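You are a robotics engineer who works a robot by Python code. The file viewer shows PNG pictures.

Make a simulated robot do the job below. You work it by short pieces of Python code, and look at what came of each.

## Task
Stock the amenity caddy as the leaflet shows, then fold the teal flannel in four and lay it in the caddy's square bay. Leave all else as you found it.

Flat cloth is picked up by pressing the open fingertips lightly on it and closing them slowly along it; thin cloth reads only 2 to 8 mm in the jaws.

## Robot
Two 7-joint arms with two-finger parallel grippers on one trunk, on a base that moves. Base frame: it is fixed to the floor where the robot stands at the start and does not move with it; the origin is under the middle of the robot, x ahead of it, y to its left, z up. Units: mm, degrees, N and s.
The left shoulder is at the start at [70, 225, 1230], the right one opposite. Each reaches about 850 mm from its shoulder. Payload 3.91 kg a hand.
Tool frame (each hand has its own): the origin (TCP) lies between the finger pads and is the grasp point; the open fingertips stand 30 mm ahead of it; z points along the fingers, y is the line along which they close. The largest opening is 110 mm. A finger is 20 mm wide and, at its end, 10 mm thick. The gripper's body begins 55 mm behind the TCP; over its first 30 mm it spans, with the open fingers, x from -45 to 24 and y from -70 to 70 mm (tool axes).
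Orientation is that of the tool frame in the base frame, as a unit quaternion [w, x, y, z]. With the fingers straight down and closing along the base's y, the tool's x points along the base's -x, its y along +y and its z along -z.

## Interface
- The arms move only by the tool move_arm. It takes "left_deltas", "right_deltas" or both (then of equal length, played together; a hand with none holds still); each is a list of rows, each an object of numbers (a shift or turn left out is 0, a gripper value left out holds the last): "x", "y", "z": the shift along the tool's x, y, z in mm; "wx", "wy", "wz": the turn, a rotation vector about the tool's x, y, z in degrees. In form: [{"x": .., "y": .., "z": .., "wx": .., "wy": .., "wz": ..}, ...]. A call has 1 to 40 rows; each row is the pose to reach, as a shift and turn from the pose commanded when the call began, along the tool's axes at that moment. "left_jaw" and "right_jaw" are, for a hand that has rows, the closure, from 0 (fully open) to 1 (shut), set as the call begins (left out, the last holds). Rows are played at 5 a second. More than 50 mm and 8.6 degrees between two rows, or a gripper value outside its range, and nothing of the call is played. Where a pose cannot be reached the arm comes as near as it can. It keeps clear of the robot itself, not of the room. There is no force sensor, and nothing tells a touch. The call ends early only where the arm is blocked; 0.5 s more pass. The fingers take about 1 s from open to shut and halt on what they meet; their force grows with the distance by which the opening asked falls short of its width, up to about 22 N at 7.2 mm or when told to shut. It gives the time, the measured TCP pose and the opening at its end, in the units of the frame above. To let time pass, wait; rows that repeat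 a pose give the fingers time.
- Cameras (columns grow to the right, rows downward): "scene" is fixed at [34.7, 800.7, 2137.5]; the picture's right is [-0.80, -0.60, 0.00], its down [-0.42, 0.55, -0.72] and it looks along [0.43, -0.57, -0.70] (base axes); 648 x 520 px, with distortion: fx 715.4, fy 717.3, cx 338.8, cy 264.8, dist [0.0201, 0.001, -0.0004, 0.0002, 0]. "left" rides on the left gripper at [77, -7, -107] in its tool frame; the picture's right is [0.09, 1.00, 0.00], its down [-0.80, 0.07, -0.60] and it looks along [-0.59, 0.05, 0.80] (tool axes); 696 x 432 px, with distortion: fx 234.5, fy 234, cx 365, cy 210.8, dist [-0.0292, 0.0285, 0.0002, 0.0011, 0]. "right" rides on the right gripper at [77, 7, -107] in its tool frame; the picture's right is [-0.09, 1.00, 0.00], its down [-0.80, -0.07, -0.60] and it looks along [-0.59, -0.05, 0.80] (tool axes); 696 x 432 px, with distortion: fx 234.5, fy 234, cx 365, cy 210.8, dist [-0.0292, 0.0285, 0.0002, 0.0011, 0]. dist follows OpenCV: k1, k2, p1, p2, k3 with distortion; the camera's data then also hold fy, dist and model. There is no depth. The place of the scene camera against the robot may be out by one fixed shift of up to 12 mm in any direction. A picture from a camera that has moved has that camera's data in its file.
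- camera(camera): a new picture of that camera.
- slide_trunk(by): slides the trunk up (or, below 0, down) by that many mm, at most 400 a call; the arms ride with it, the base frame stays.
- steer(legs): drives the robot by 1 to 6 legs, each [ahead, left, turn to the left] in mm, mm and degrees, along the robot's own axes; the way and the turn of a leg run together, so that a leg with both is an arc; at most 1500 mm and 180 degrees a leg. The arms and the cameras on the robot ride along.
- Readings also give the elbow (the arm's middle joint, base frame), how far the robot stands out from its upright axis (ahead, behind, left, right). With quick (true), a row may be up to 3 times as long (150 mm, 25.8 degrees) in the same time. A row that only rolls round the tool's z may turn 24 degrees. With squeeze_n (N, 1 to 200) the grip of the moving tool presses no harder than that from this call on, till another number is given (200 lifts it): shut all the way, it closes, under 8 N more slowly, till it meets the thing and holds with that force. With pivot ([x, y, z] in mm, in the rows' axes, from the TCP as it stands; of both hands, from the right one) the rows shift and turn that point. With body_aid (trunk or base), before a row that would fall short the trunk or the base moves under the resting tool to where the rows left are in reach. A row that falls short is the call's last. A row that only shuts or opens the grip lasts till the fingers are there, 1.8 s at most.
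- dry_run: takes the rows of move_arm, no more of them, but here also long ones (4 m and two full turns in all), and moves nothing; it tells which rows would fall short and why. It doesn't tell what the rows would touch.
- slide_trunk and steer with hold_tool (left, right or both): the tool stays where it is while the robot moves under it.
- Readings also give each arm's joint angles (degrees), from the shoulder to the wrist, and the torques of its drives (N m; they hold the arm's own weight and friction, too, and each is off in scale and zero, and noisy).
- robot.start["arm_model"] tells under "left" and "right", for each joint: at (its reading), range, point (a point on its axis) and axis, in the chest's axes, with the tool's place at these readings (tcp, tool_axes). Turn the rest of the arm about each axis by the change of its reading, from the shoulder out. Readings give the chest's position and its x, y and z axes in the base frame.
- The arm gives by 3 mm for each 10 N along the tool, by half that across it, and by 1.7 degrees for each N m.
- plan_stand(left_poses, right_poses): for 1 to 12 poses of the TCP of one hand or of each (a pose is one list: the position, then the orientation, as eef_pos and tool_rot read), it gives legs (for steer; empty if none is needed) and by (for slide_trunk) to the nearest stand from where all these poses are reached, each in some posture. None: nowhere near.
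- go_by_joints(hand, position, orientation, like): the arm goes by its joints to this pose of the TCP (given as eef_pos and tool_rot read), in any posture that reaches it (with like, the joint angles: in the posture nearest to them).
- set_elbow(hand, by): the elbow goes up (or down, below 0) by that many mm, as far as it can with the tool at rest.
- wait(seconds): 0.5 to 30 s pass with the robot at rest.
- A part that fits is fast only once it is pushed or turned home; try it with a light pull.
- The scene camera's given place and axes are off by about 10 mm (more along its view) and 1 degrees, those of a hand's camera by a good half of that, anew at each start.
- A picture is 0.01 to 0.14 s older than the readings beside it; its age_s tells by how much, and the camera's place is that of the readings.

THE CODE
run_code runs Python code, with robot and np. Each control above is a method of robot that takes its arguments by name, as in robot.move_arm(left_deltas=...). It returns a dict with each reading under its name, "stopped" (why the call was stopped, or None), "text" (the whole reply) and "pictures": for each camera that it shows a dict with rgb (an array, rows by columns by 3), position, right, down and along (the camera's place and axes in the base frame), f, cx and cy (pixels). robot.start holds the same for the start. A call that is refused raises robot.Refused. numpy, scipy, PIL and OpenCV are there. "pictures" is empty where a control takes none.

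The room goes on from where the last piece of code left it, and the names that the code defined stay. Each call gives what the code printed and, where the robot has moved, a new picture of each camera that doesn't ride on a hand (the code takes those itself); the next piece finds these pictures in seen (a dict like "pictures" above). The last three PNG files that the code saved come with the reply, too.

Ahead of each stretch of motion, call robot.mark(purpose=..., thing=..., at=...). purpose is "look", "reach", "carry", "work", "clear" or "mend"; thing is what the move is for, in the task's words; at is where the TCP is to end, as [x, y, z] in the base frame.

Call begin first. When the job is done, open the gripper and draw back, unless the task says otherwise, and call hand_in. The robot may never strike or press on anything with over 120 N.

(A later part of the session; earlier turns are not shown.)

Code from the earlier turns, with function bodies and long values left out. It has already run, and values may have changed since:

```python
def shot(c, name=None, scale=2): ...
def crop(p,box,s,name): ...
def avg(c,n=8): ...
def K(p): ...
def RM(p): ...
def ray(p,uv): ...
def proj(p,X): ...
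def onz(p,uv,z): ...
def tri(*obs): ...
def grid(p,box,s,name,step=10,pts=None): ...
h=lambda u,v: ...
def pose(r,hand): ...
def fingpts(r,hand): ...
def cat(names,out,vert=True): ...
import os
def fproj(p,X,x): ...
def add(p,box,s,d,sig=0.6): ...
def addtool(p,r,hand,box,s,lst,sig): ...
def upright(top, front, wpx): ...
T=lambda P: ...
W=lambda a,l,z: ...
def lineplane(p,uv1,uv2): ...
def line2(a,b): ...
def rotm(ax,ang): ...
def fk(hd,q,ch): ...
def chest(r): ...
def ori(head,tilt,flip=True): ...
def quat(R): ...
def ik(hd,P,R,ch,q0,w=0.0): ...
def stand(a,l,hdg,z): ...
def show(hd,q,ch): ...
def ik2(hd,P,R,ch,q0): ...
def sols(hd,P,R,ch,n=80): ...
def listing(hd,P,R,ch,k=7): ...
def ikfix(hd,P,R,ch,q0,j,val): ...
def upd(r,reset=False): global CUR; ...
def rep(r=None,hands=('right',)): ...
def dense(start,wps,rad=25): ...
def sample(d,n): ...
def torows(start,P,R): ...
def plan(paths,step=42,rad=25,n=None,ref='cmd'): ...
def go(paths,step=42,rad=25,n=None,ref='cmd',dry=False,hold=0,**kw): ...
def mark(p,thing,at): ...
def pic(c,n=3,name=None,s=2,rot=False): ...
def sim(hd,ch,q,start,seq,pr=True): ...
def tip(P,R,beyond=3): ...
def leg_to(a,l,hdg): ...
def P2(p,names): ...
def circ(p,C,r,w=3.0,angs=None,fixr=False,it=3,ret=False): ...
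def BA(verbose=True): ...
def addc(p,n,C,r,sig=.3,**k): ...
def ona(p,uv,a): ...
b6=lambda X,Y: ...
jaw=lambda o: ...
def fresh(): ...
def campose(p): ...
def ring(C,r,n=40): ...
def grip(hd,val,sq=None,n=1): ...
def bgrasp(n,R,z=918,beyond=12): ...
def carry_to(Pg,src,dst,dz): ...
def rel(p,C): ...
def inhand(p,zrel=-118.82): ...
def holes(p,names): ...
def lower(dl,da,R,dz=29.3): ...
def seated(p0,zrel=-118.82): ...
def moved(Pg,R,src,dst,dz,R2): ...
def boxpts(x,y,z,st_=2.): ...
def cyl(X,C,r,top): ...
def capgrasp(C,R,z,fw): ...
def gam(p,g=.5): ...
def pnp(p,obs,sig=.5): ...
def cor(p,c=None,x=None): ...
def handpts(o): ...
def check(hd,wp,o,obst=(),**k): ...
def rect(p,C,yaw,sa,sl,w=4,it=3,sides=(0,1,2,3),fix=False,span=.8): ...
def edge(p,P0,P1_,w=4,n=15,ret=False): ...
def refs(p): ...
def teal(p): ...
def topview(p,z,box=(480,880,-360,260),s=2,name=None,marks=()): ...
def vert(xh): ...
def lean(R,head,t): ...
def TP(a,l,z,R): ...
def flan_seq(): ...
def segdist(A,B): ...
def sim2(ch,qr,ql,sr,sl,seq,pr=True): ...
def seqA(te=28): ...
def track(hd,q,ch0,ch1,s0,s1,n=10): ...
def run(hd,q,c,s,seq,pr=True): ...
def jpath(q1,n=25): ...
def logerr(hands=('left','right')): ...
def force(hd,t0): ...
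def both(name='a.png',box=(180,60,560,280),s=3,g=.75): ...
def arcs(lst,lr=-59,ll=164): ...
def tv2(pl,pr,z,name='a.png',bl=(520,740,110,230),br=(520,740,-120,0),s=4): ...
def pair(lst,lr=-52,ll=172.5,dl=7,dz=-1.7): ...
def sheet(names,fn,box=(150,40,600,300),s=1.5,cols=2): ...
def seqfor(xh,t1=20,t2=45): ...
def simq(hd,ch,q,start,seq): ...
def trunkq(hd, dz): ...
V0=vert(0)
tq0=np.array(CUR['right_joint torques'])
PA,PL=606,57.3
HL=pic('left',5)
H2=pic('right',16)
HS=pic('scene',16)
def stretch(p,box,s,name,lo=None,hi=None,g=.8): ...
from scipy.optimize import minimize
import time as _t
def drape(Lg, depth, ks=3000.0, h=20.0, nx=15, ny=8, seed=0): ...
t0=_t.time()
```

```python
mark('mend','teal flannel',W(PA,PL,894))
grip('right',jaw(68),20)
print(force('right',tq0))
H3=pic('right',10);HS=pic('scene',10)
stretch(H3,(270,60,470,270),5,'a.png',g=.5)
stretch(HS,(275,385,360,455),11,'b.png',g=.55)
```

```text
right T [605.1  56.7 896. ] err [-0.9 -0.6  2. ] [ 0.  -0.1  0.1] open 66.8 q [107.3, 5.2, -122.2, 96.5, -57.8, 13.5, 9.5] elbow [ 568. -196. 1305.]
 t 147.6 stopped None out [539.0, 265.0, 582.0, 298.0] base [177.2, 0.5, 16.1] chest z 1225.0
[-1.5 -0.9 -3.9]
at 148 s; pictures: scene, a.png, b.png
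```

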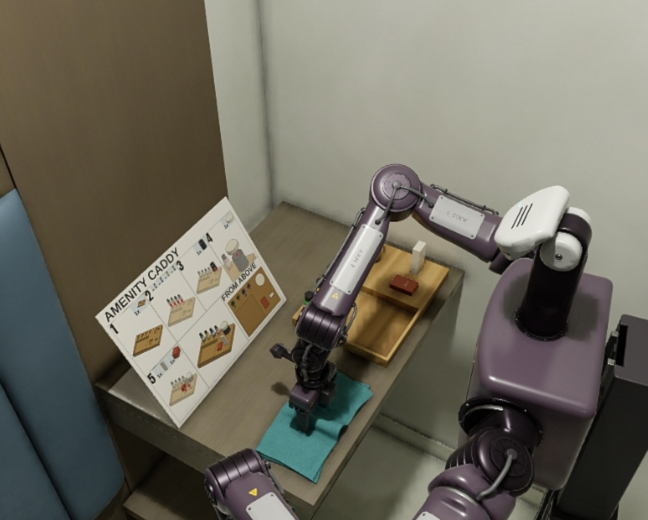

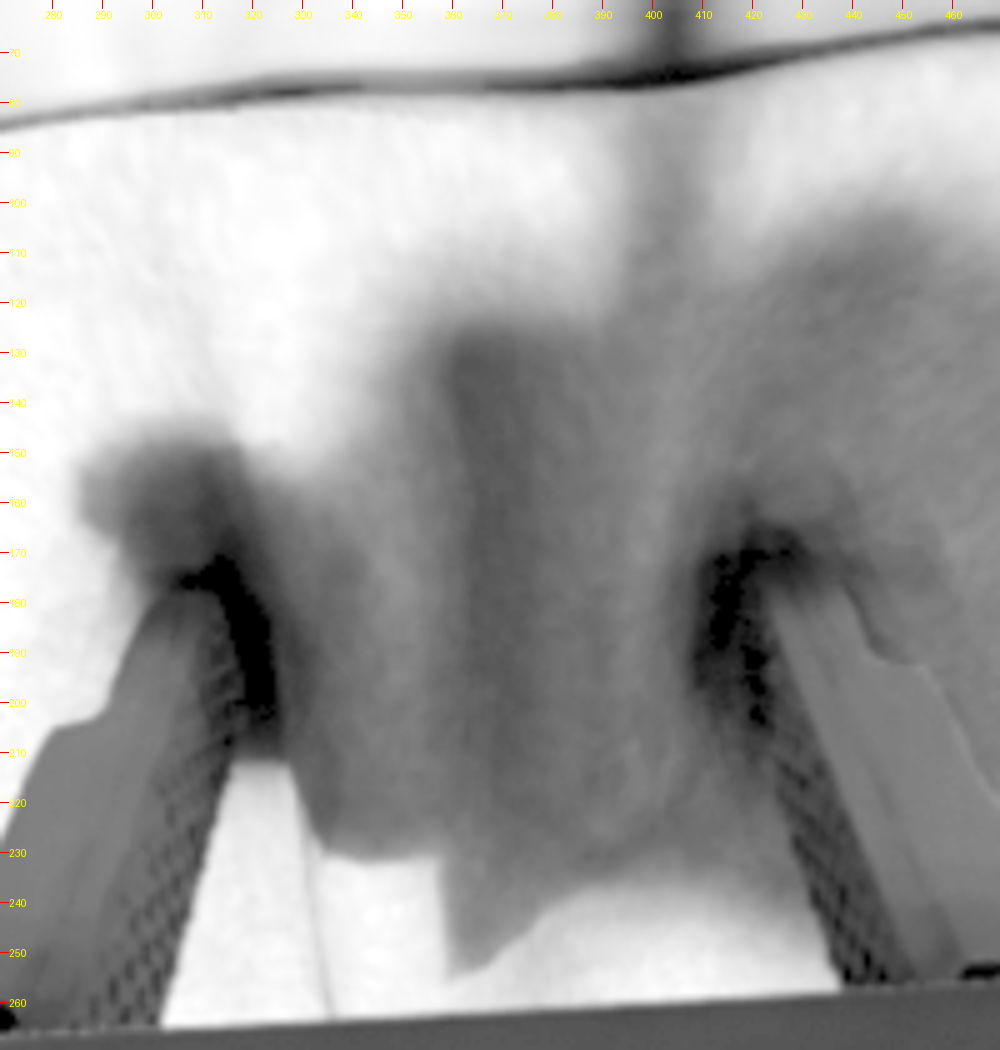

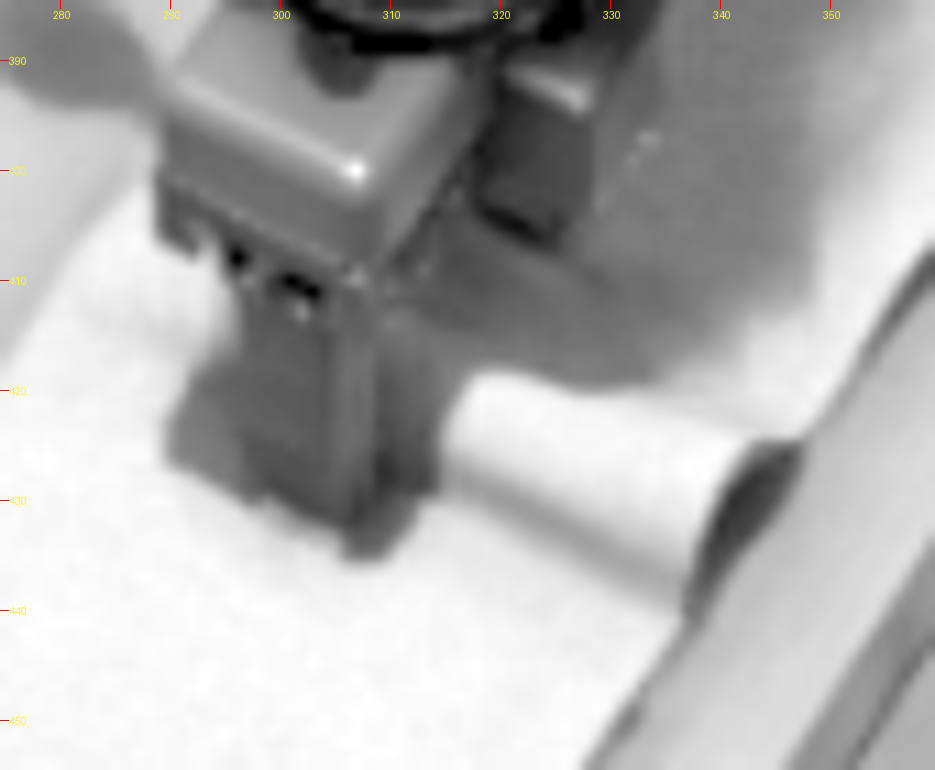

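```python
grip('right',jaw(91),20)
H4=pic('right',6)
go({'right':[TP(PA,PL,882,V0)]},n=1)
H5=pic('right',6);HS=pic('scene',8)
grid(gam(H4,.7),(60,0,680,290),1,'1.png',20);grid(gam(H5,.7),(60,0,680,290),1,'2.png',20);cat(['1.png','2.png'],'a.png',True);os.remove('1.png');os.remove('2.png')
topview(gam(H5,.7),868.5,(490,720,-130,240),3,'b.png')
topview(gam(HS,.7),868.5,(490,720,-130,240),3,'c.png')
```

```text
right T [605.8  56.8 895.7] err [-0.2 -0.5  1.7] [ 0.  -0.1  0.1] open 90.4 q [107.3, 5.2, -122.3, 96.2, -57.8, 13.5, 9.4] elbow [ 568. -196. 1305.]
 t 148.6 stopped None out [539.0, 265.0, 582.0, 298.0] base [177.2, 0.5, 16.1] chest z 1225.1
right T [605.9  57.2 914.4] err [-0.1 -0.1  2.4] [-0.1 -0.2  0.1] open 91.2 q [109.2, 6.1, -120.7, 97.7, -59.3, 14.9, 9.8] elbow [ 565. -200. 1313.]
 t 149.3 stopped None out [538.0, 265.0, 582.0, 302.0] base [177.2, 0.5, 16.1] chest z 1224.9
at 149 s; pictures: scene, a.png, b.png, c.png
```

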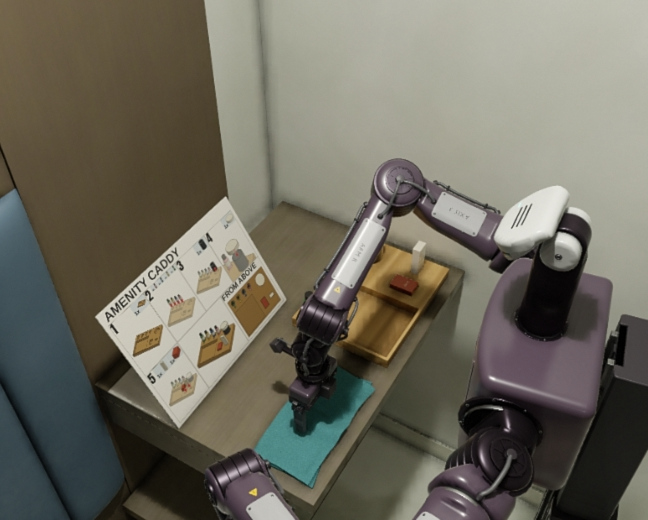

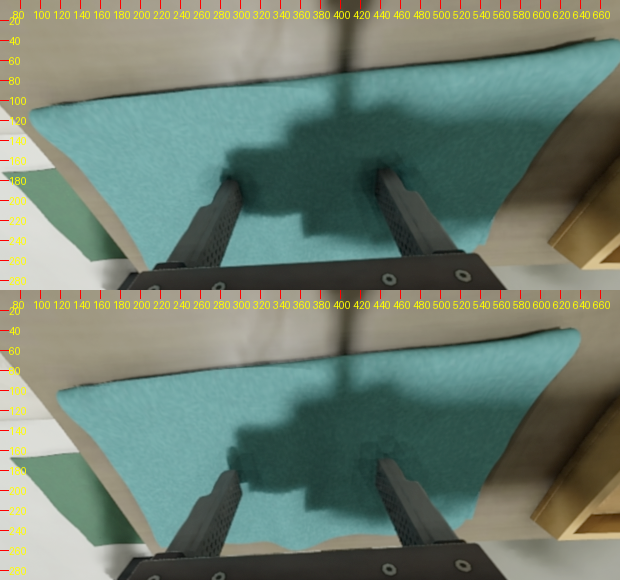

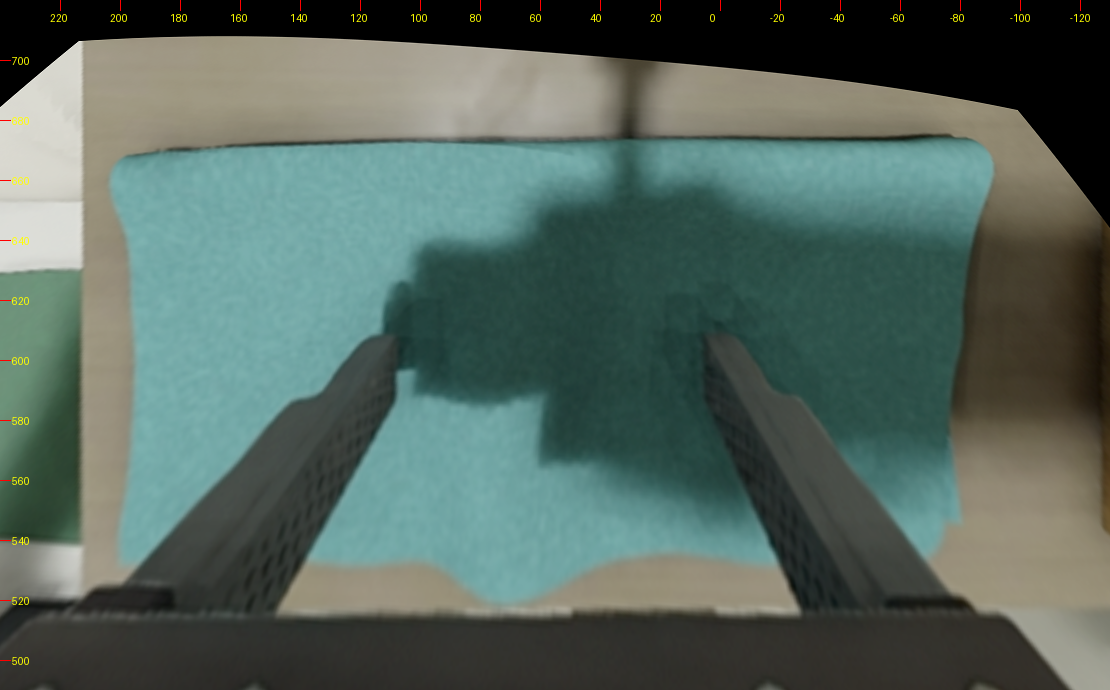

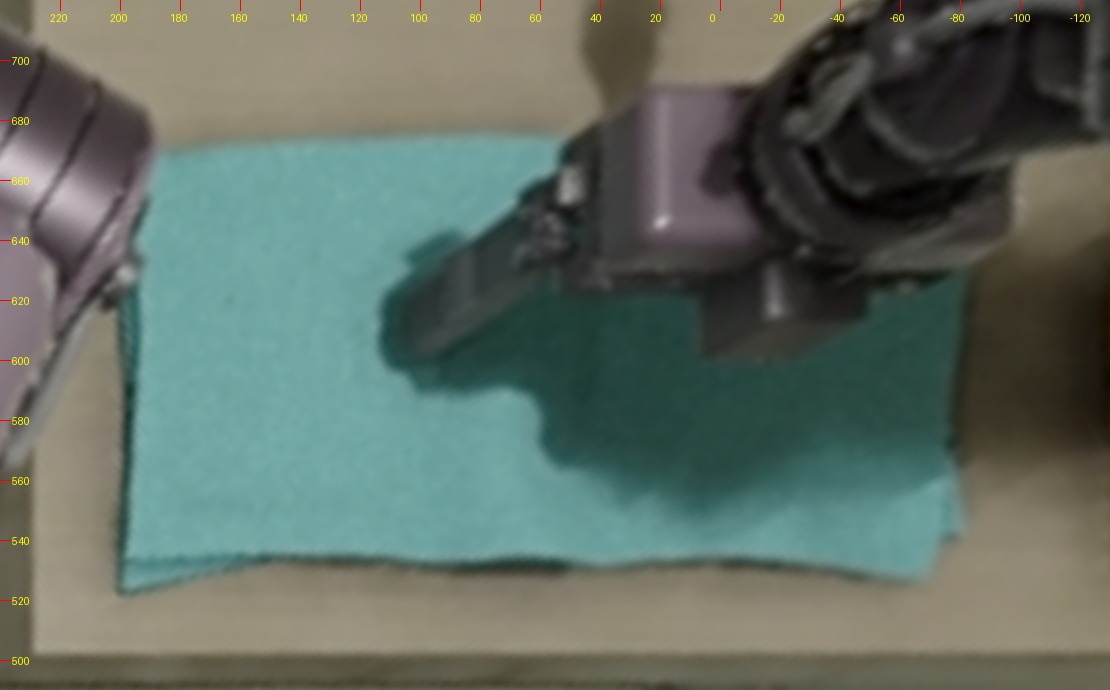

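```python
PA,PL=603,58
mark('work','teal flannel',W(PA,PL,894))
grip('right',jaw(58),200)
go({'right':[TP(PA,PL,864.2,V0)]},n=3)
print(force('right',tq0))
grip('right',jaw(34),20)
print(force('right',tq0))
H6=pic('right',10);HS=pic('scene',10)
stretch(H6,(270,60,470,270),5,'a.png',g=.5)
stretch(HS,(275,385,360,455),11,'b.png',g=.55)
```

```text
right T [606.4  57.8 913.8] err [0.4 0.5 1.8] [-0.2 -0.1  0.2] open 58.0 q [109.2, 5.9, -120.7, 97.5, -59.4, 15.1, 9.7] elbow [ 568. -200. 1313.]
 t 150.0 stopped None out [539.0, 265.0, 582.0, 301.0] base [177.2, 0.5, 16.1] chest z 1223.9
right T [604.1  58.6 897.3] err [1.1 0.6 3.1] [-0.1 -0.1  0.2] open 57.8 q [107.8, 4.8, -122.7, 96.8, -57.2, 13.7, 10.2] elbow [ 571. -192. 1308.]
 t 150.9 stopped None out [537.0, 265.0, 582.0, 297.0] base [177.2, 0.5, 16.1] chest z 1224.1
[-2.7 -0.8 -2.3]
right T [602.8  58.5 897.4] err [-0.2  0.5  3.2] [-0.1 -0.5  0.1] open 32.5 q [107.8, 4.7, -122.7, 97.0, -57.3, 13.4, 10.5] elbow [ 569. -191. 1307.]
 t 152.1 stopped None out [535.0, 265.0, 582.0, 296.0] base [177.2, 0.5, 16.1] chest z 1224.0
[-1.5 -1.6 -3. ]
at 152 s; pictures: scene, a.png, b.png
```

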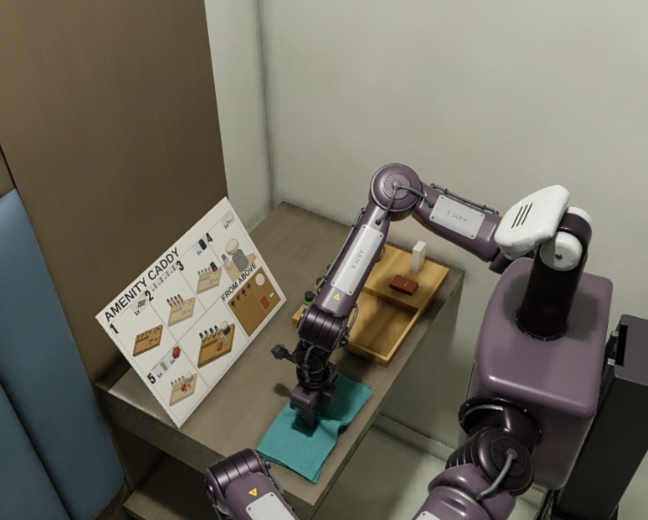

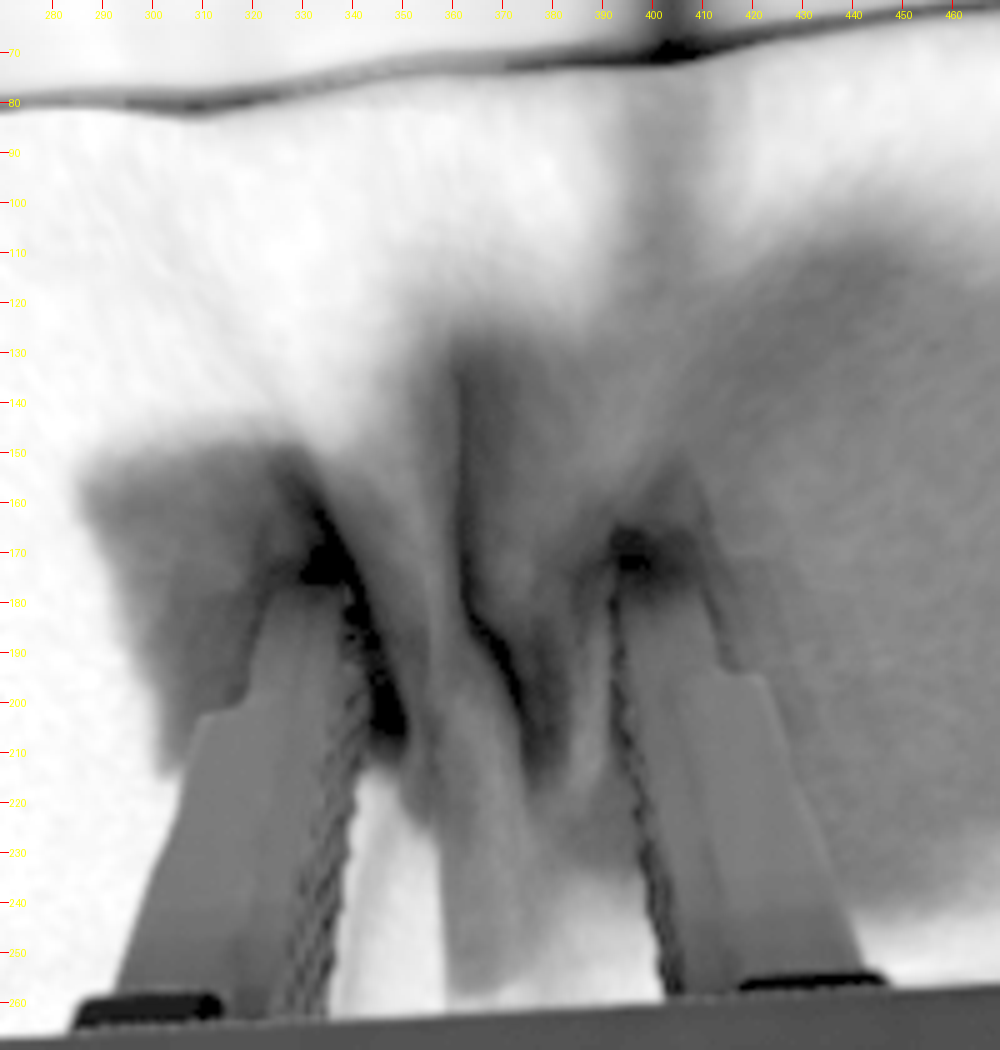

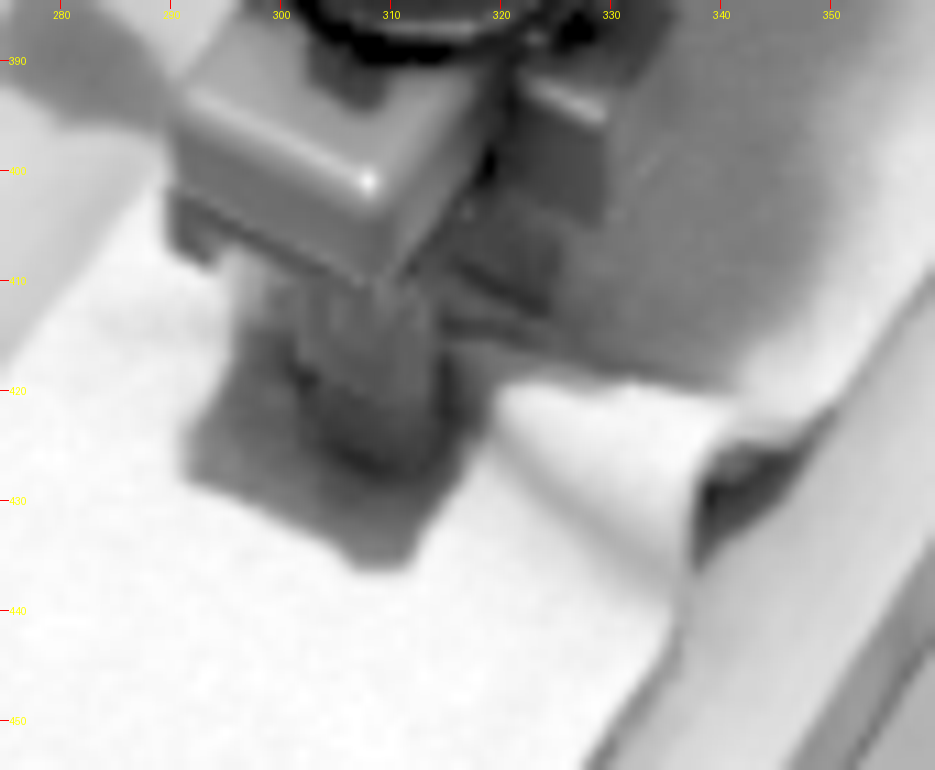

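```python
grid(gam(H6,.6),(80,0,680,290),2,'a.png',20)
topview(gam(H6,.6),868.5,(490,720,-130,240),3,'b.png')
HL=pic('left',8);grid(gam(HL,.6),(330,170,480,290),7,'c.png',20)
```

```text
at 152 s; pictures: a.png, b.png, c.png
```

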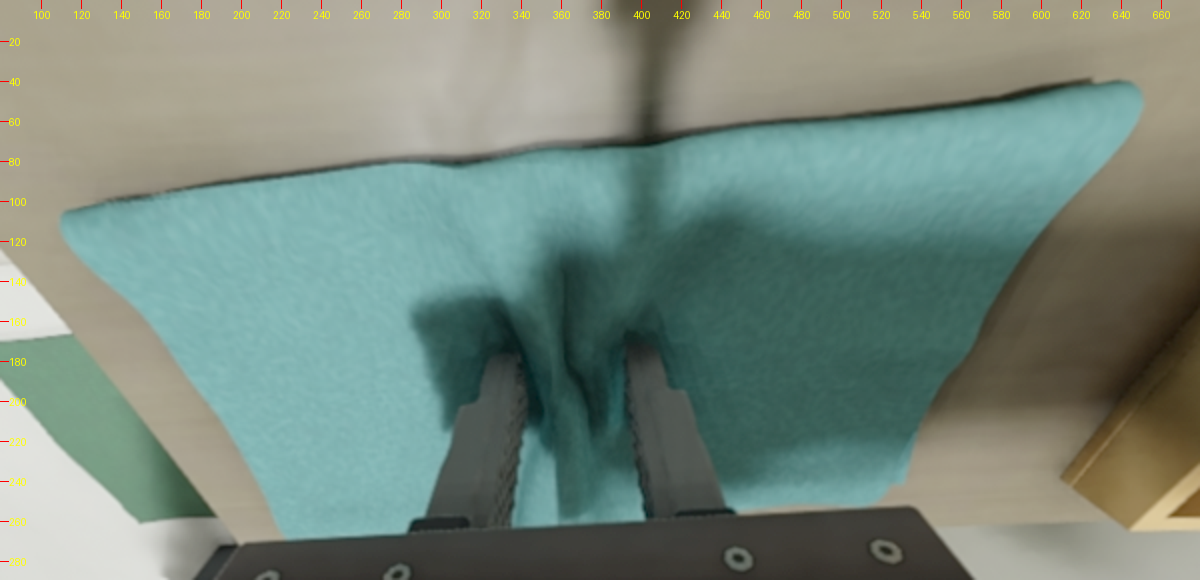

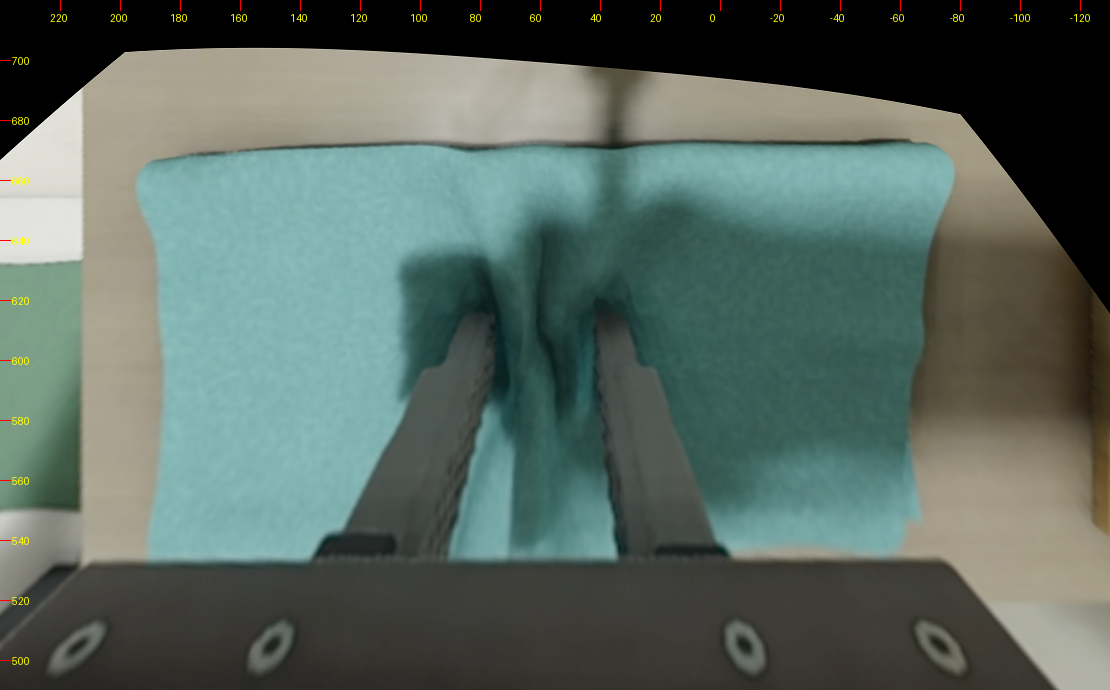

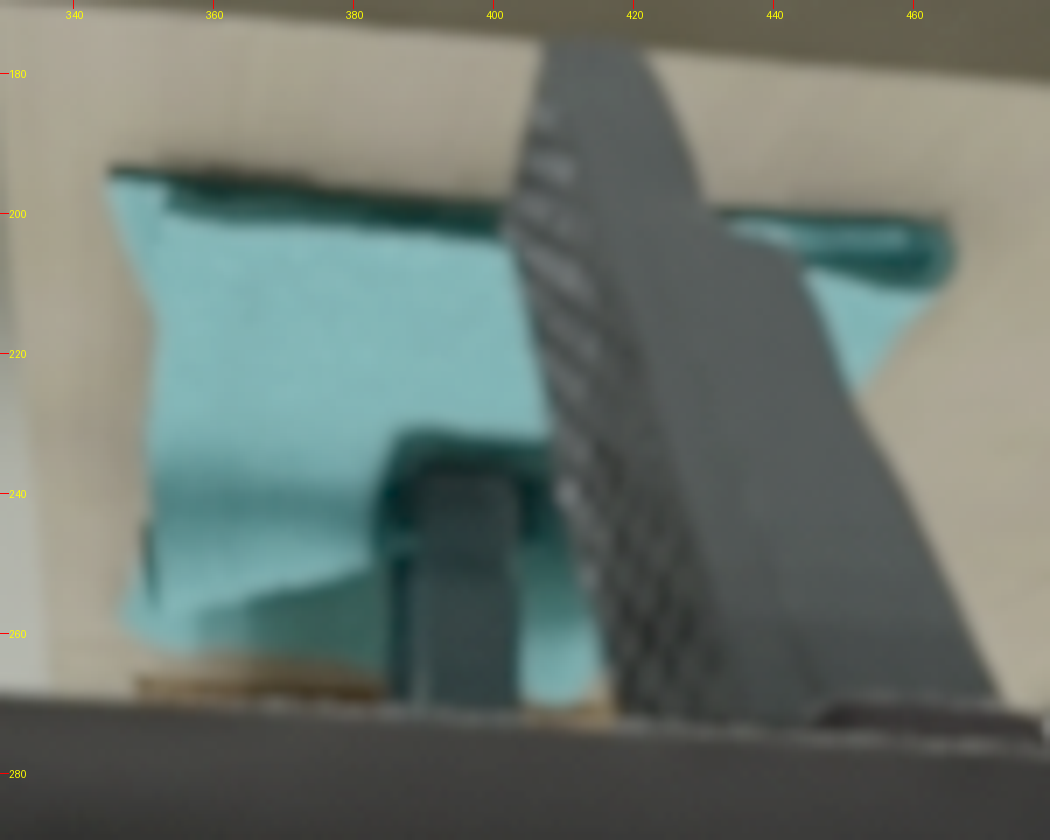

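```python
grip('right',1.0,20)
print(force('right',tq0))
H7=pic('right',10);HS=pic('scene',10)
grid(gam(H7,.6),(80,0,680,290),2,'a.png',20)
stretch(H7,(270,60,470,270),5,'b.png',g=.5)
grid(gam(HS,.7),(240,350,400,500),6,'c.png',20)
```

```text
right T [603.1  58.3 897.6] err [0.1 0.3 3.4] [ 0.1 -0.3  0.3] open 12.5 q [107.9, 4.8, -122.6, 97.1, -57.3, 13.5, 10.3] elbow [ 567. -197. 1307.]
 t 153.4 stopped None out [536.0, 265.0, 582.0, 297.0] base [177.2, 0.5, 16.1] chest z 1224.0
[ 0.  -0.5 -5.7]
at 153 s; pictures: scene, a.png, b.png, c.png
```

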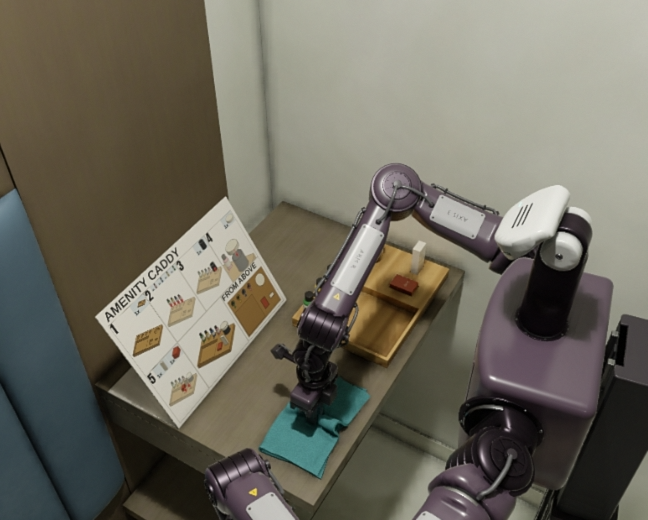

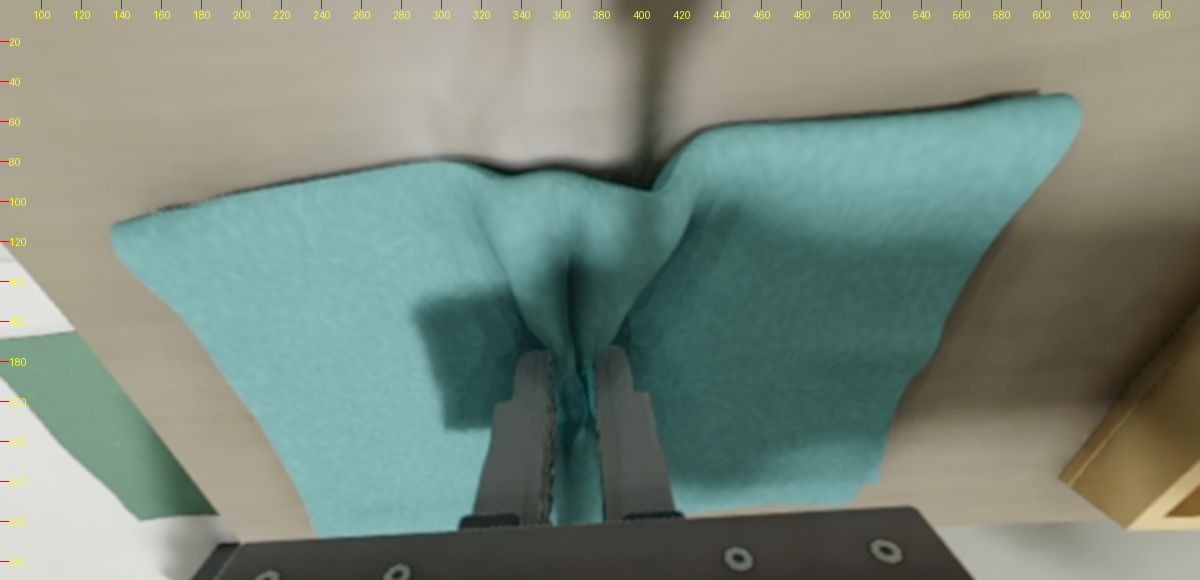

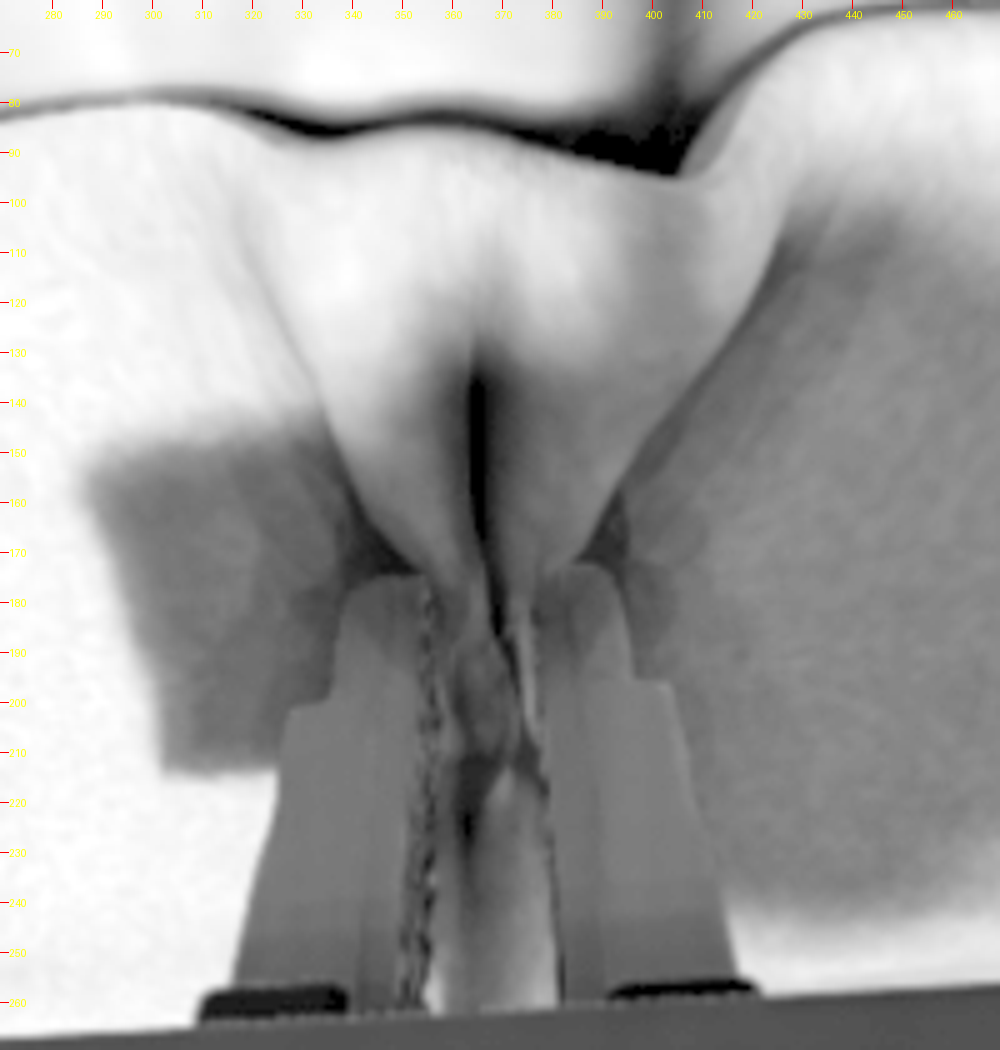

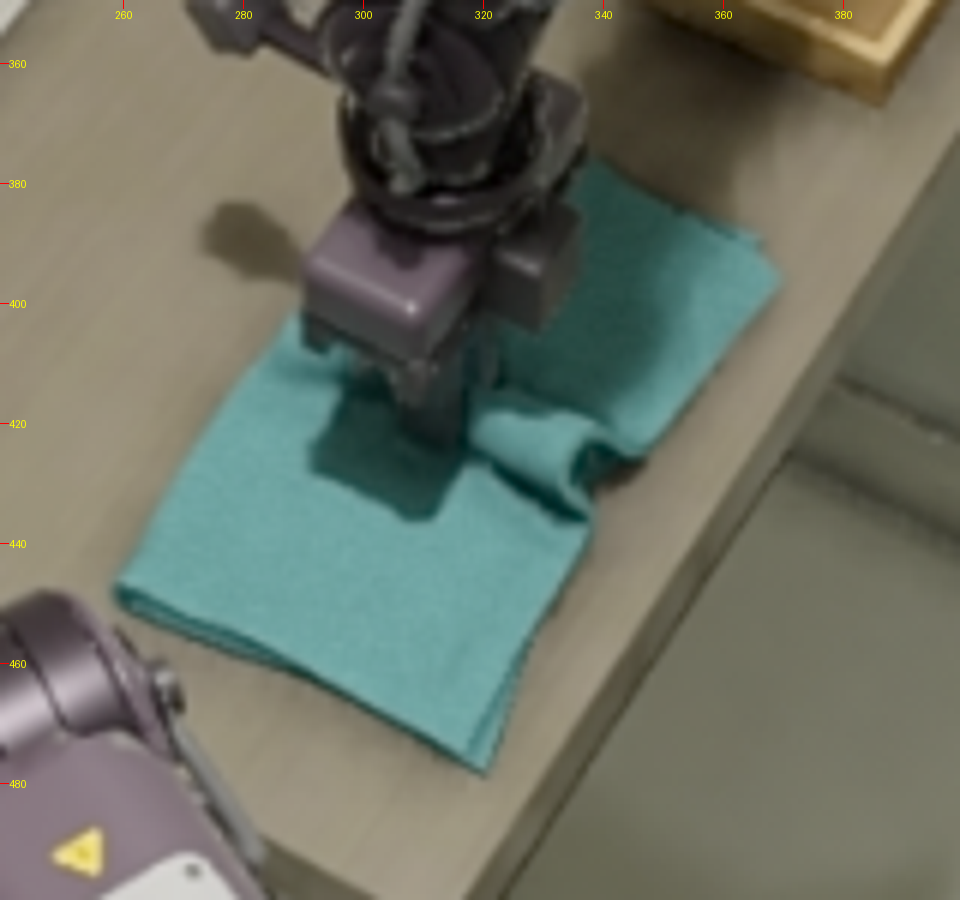

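```python
mark('work','teal flannel',W(PA,PL,1040))
go({'right':[TP(PA,PL,905,V0)]},n=5)
H8=pic('right',10);HS=pic('scene',10)
grid(gam(H8,.6),(80,0,680,290),2,'a.png',20)
grid(gam(HS,.6),(250,360,390,490),8,'b.png',20)
HL=pic('left',8);grid(gam(HL,.6),(330,170,480,290),7,'c.png',20)
```

```text
right T [603.5  57.7 935. ] err [ 0.5 -0.3  0. ] [-0.2 -0.2  0.2] open 12.0 q [111.9, 6.6, -119.5, 99.2, -60.4, 16.9, 10.5] elbow [ 563. -204. 1332.]
 t 155.1 stopped None out [536.0, 265.0, 582.0, 305.0] base [177.2, 0.5, 16.1] chest z 1224.0
at 155 s; pictures: scene, a.png, b.png, c.png
```

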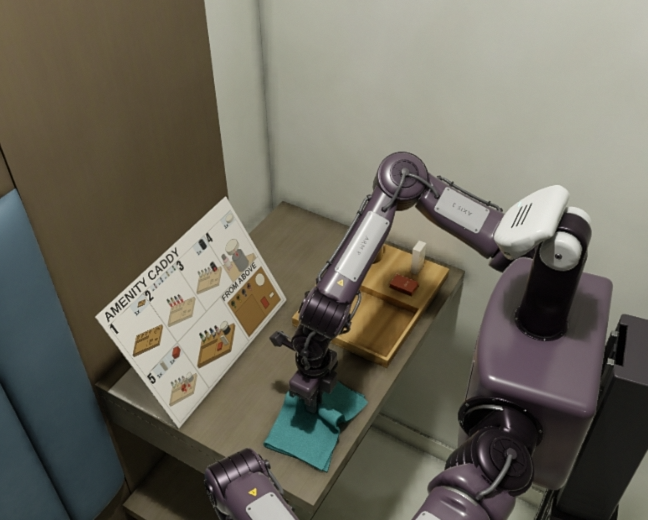

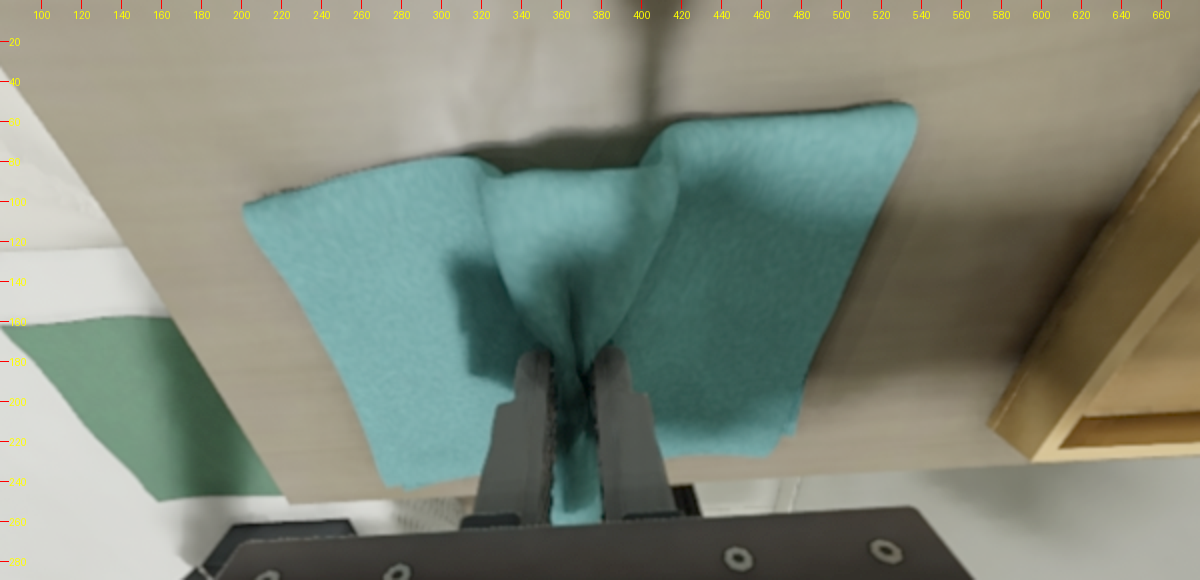

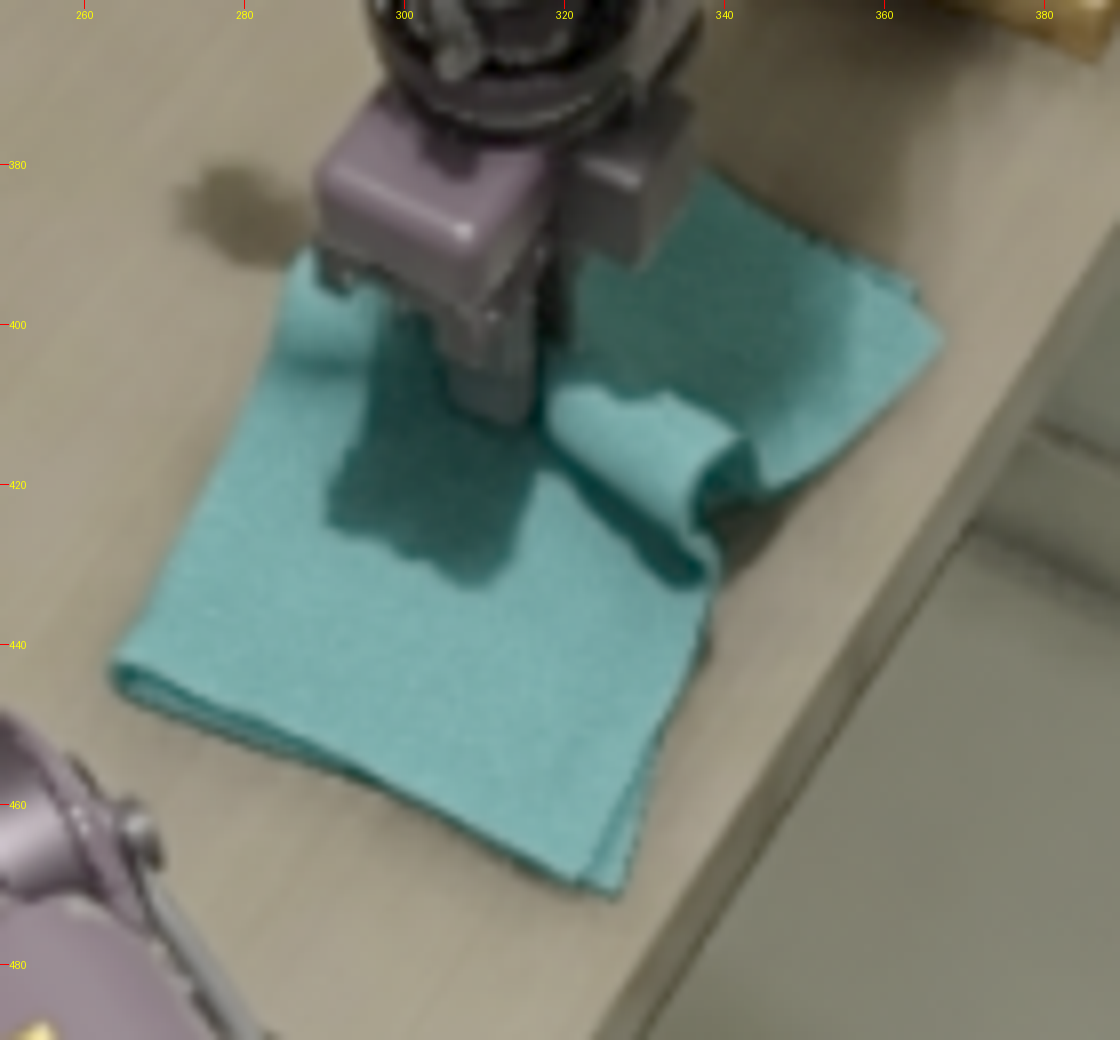

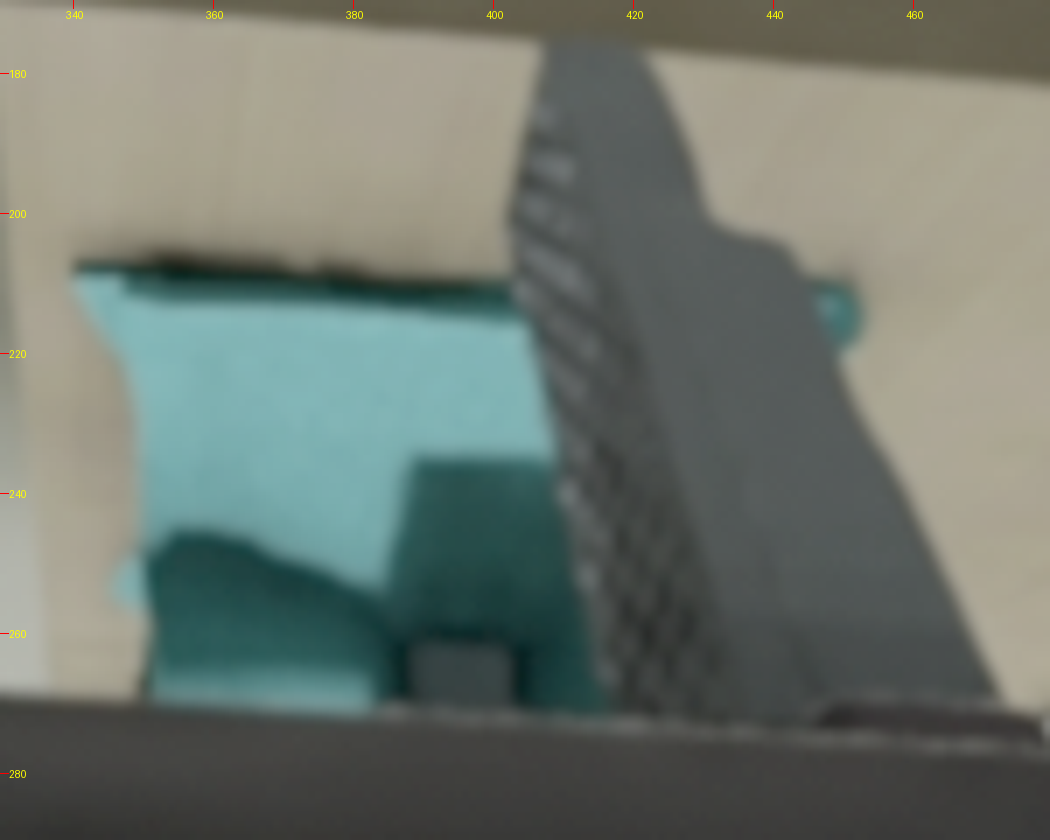

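```python
go({'right':[TP(PA,PL,1008,V0)]},n=9)
H9=pic('right',10);HS=pic('scene',10)
grid(gam(H9,.6),(220,20,520,290),4,'a.png',20)
grid(gam(HS,.6),(240,330,380,470),8,'b.png',20)
HL=pic('left',8);grid(gam(HL,.6),(200,150,560,330),3,'c.png',20)
```

```text
right T [ 602.8   57.1 1036.5] err [-0.2 -0.9 -1.5] [-0.1 -0.2  0.2] open 11.9 q [122.9, 9.7, -112.6, 101.1, -67.5, 28.2, 9.7] elbow [ 539. -221. 1383.]
 t 157.2 stopped None out [535.0, 265.0, 582.0, 317.0] base [177.2, 0.5, 16.1] chest z 1224.2
at 159 s; pictures: scene, a.png, b.png, c.png
```

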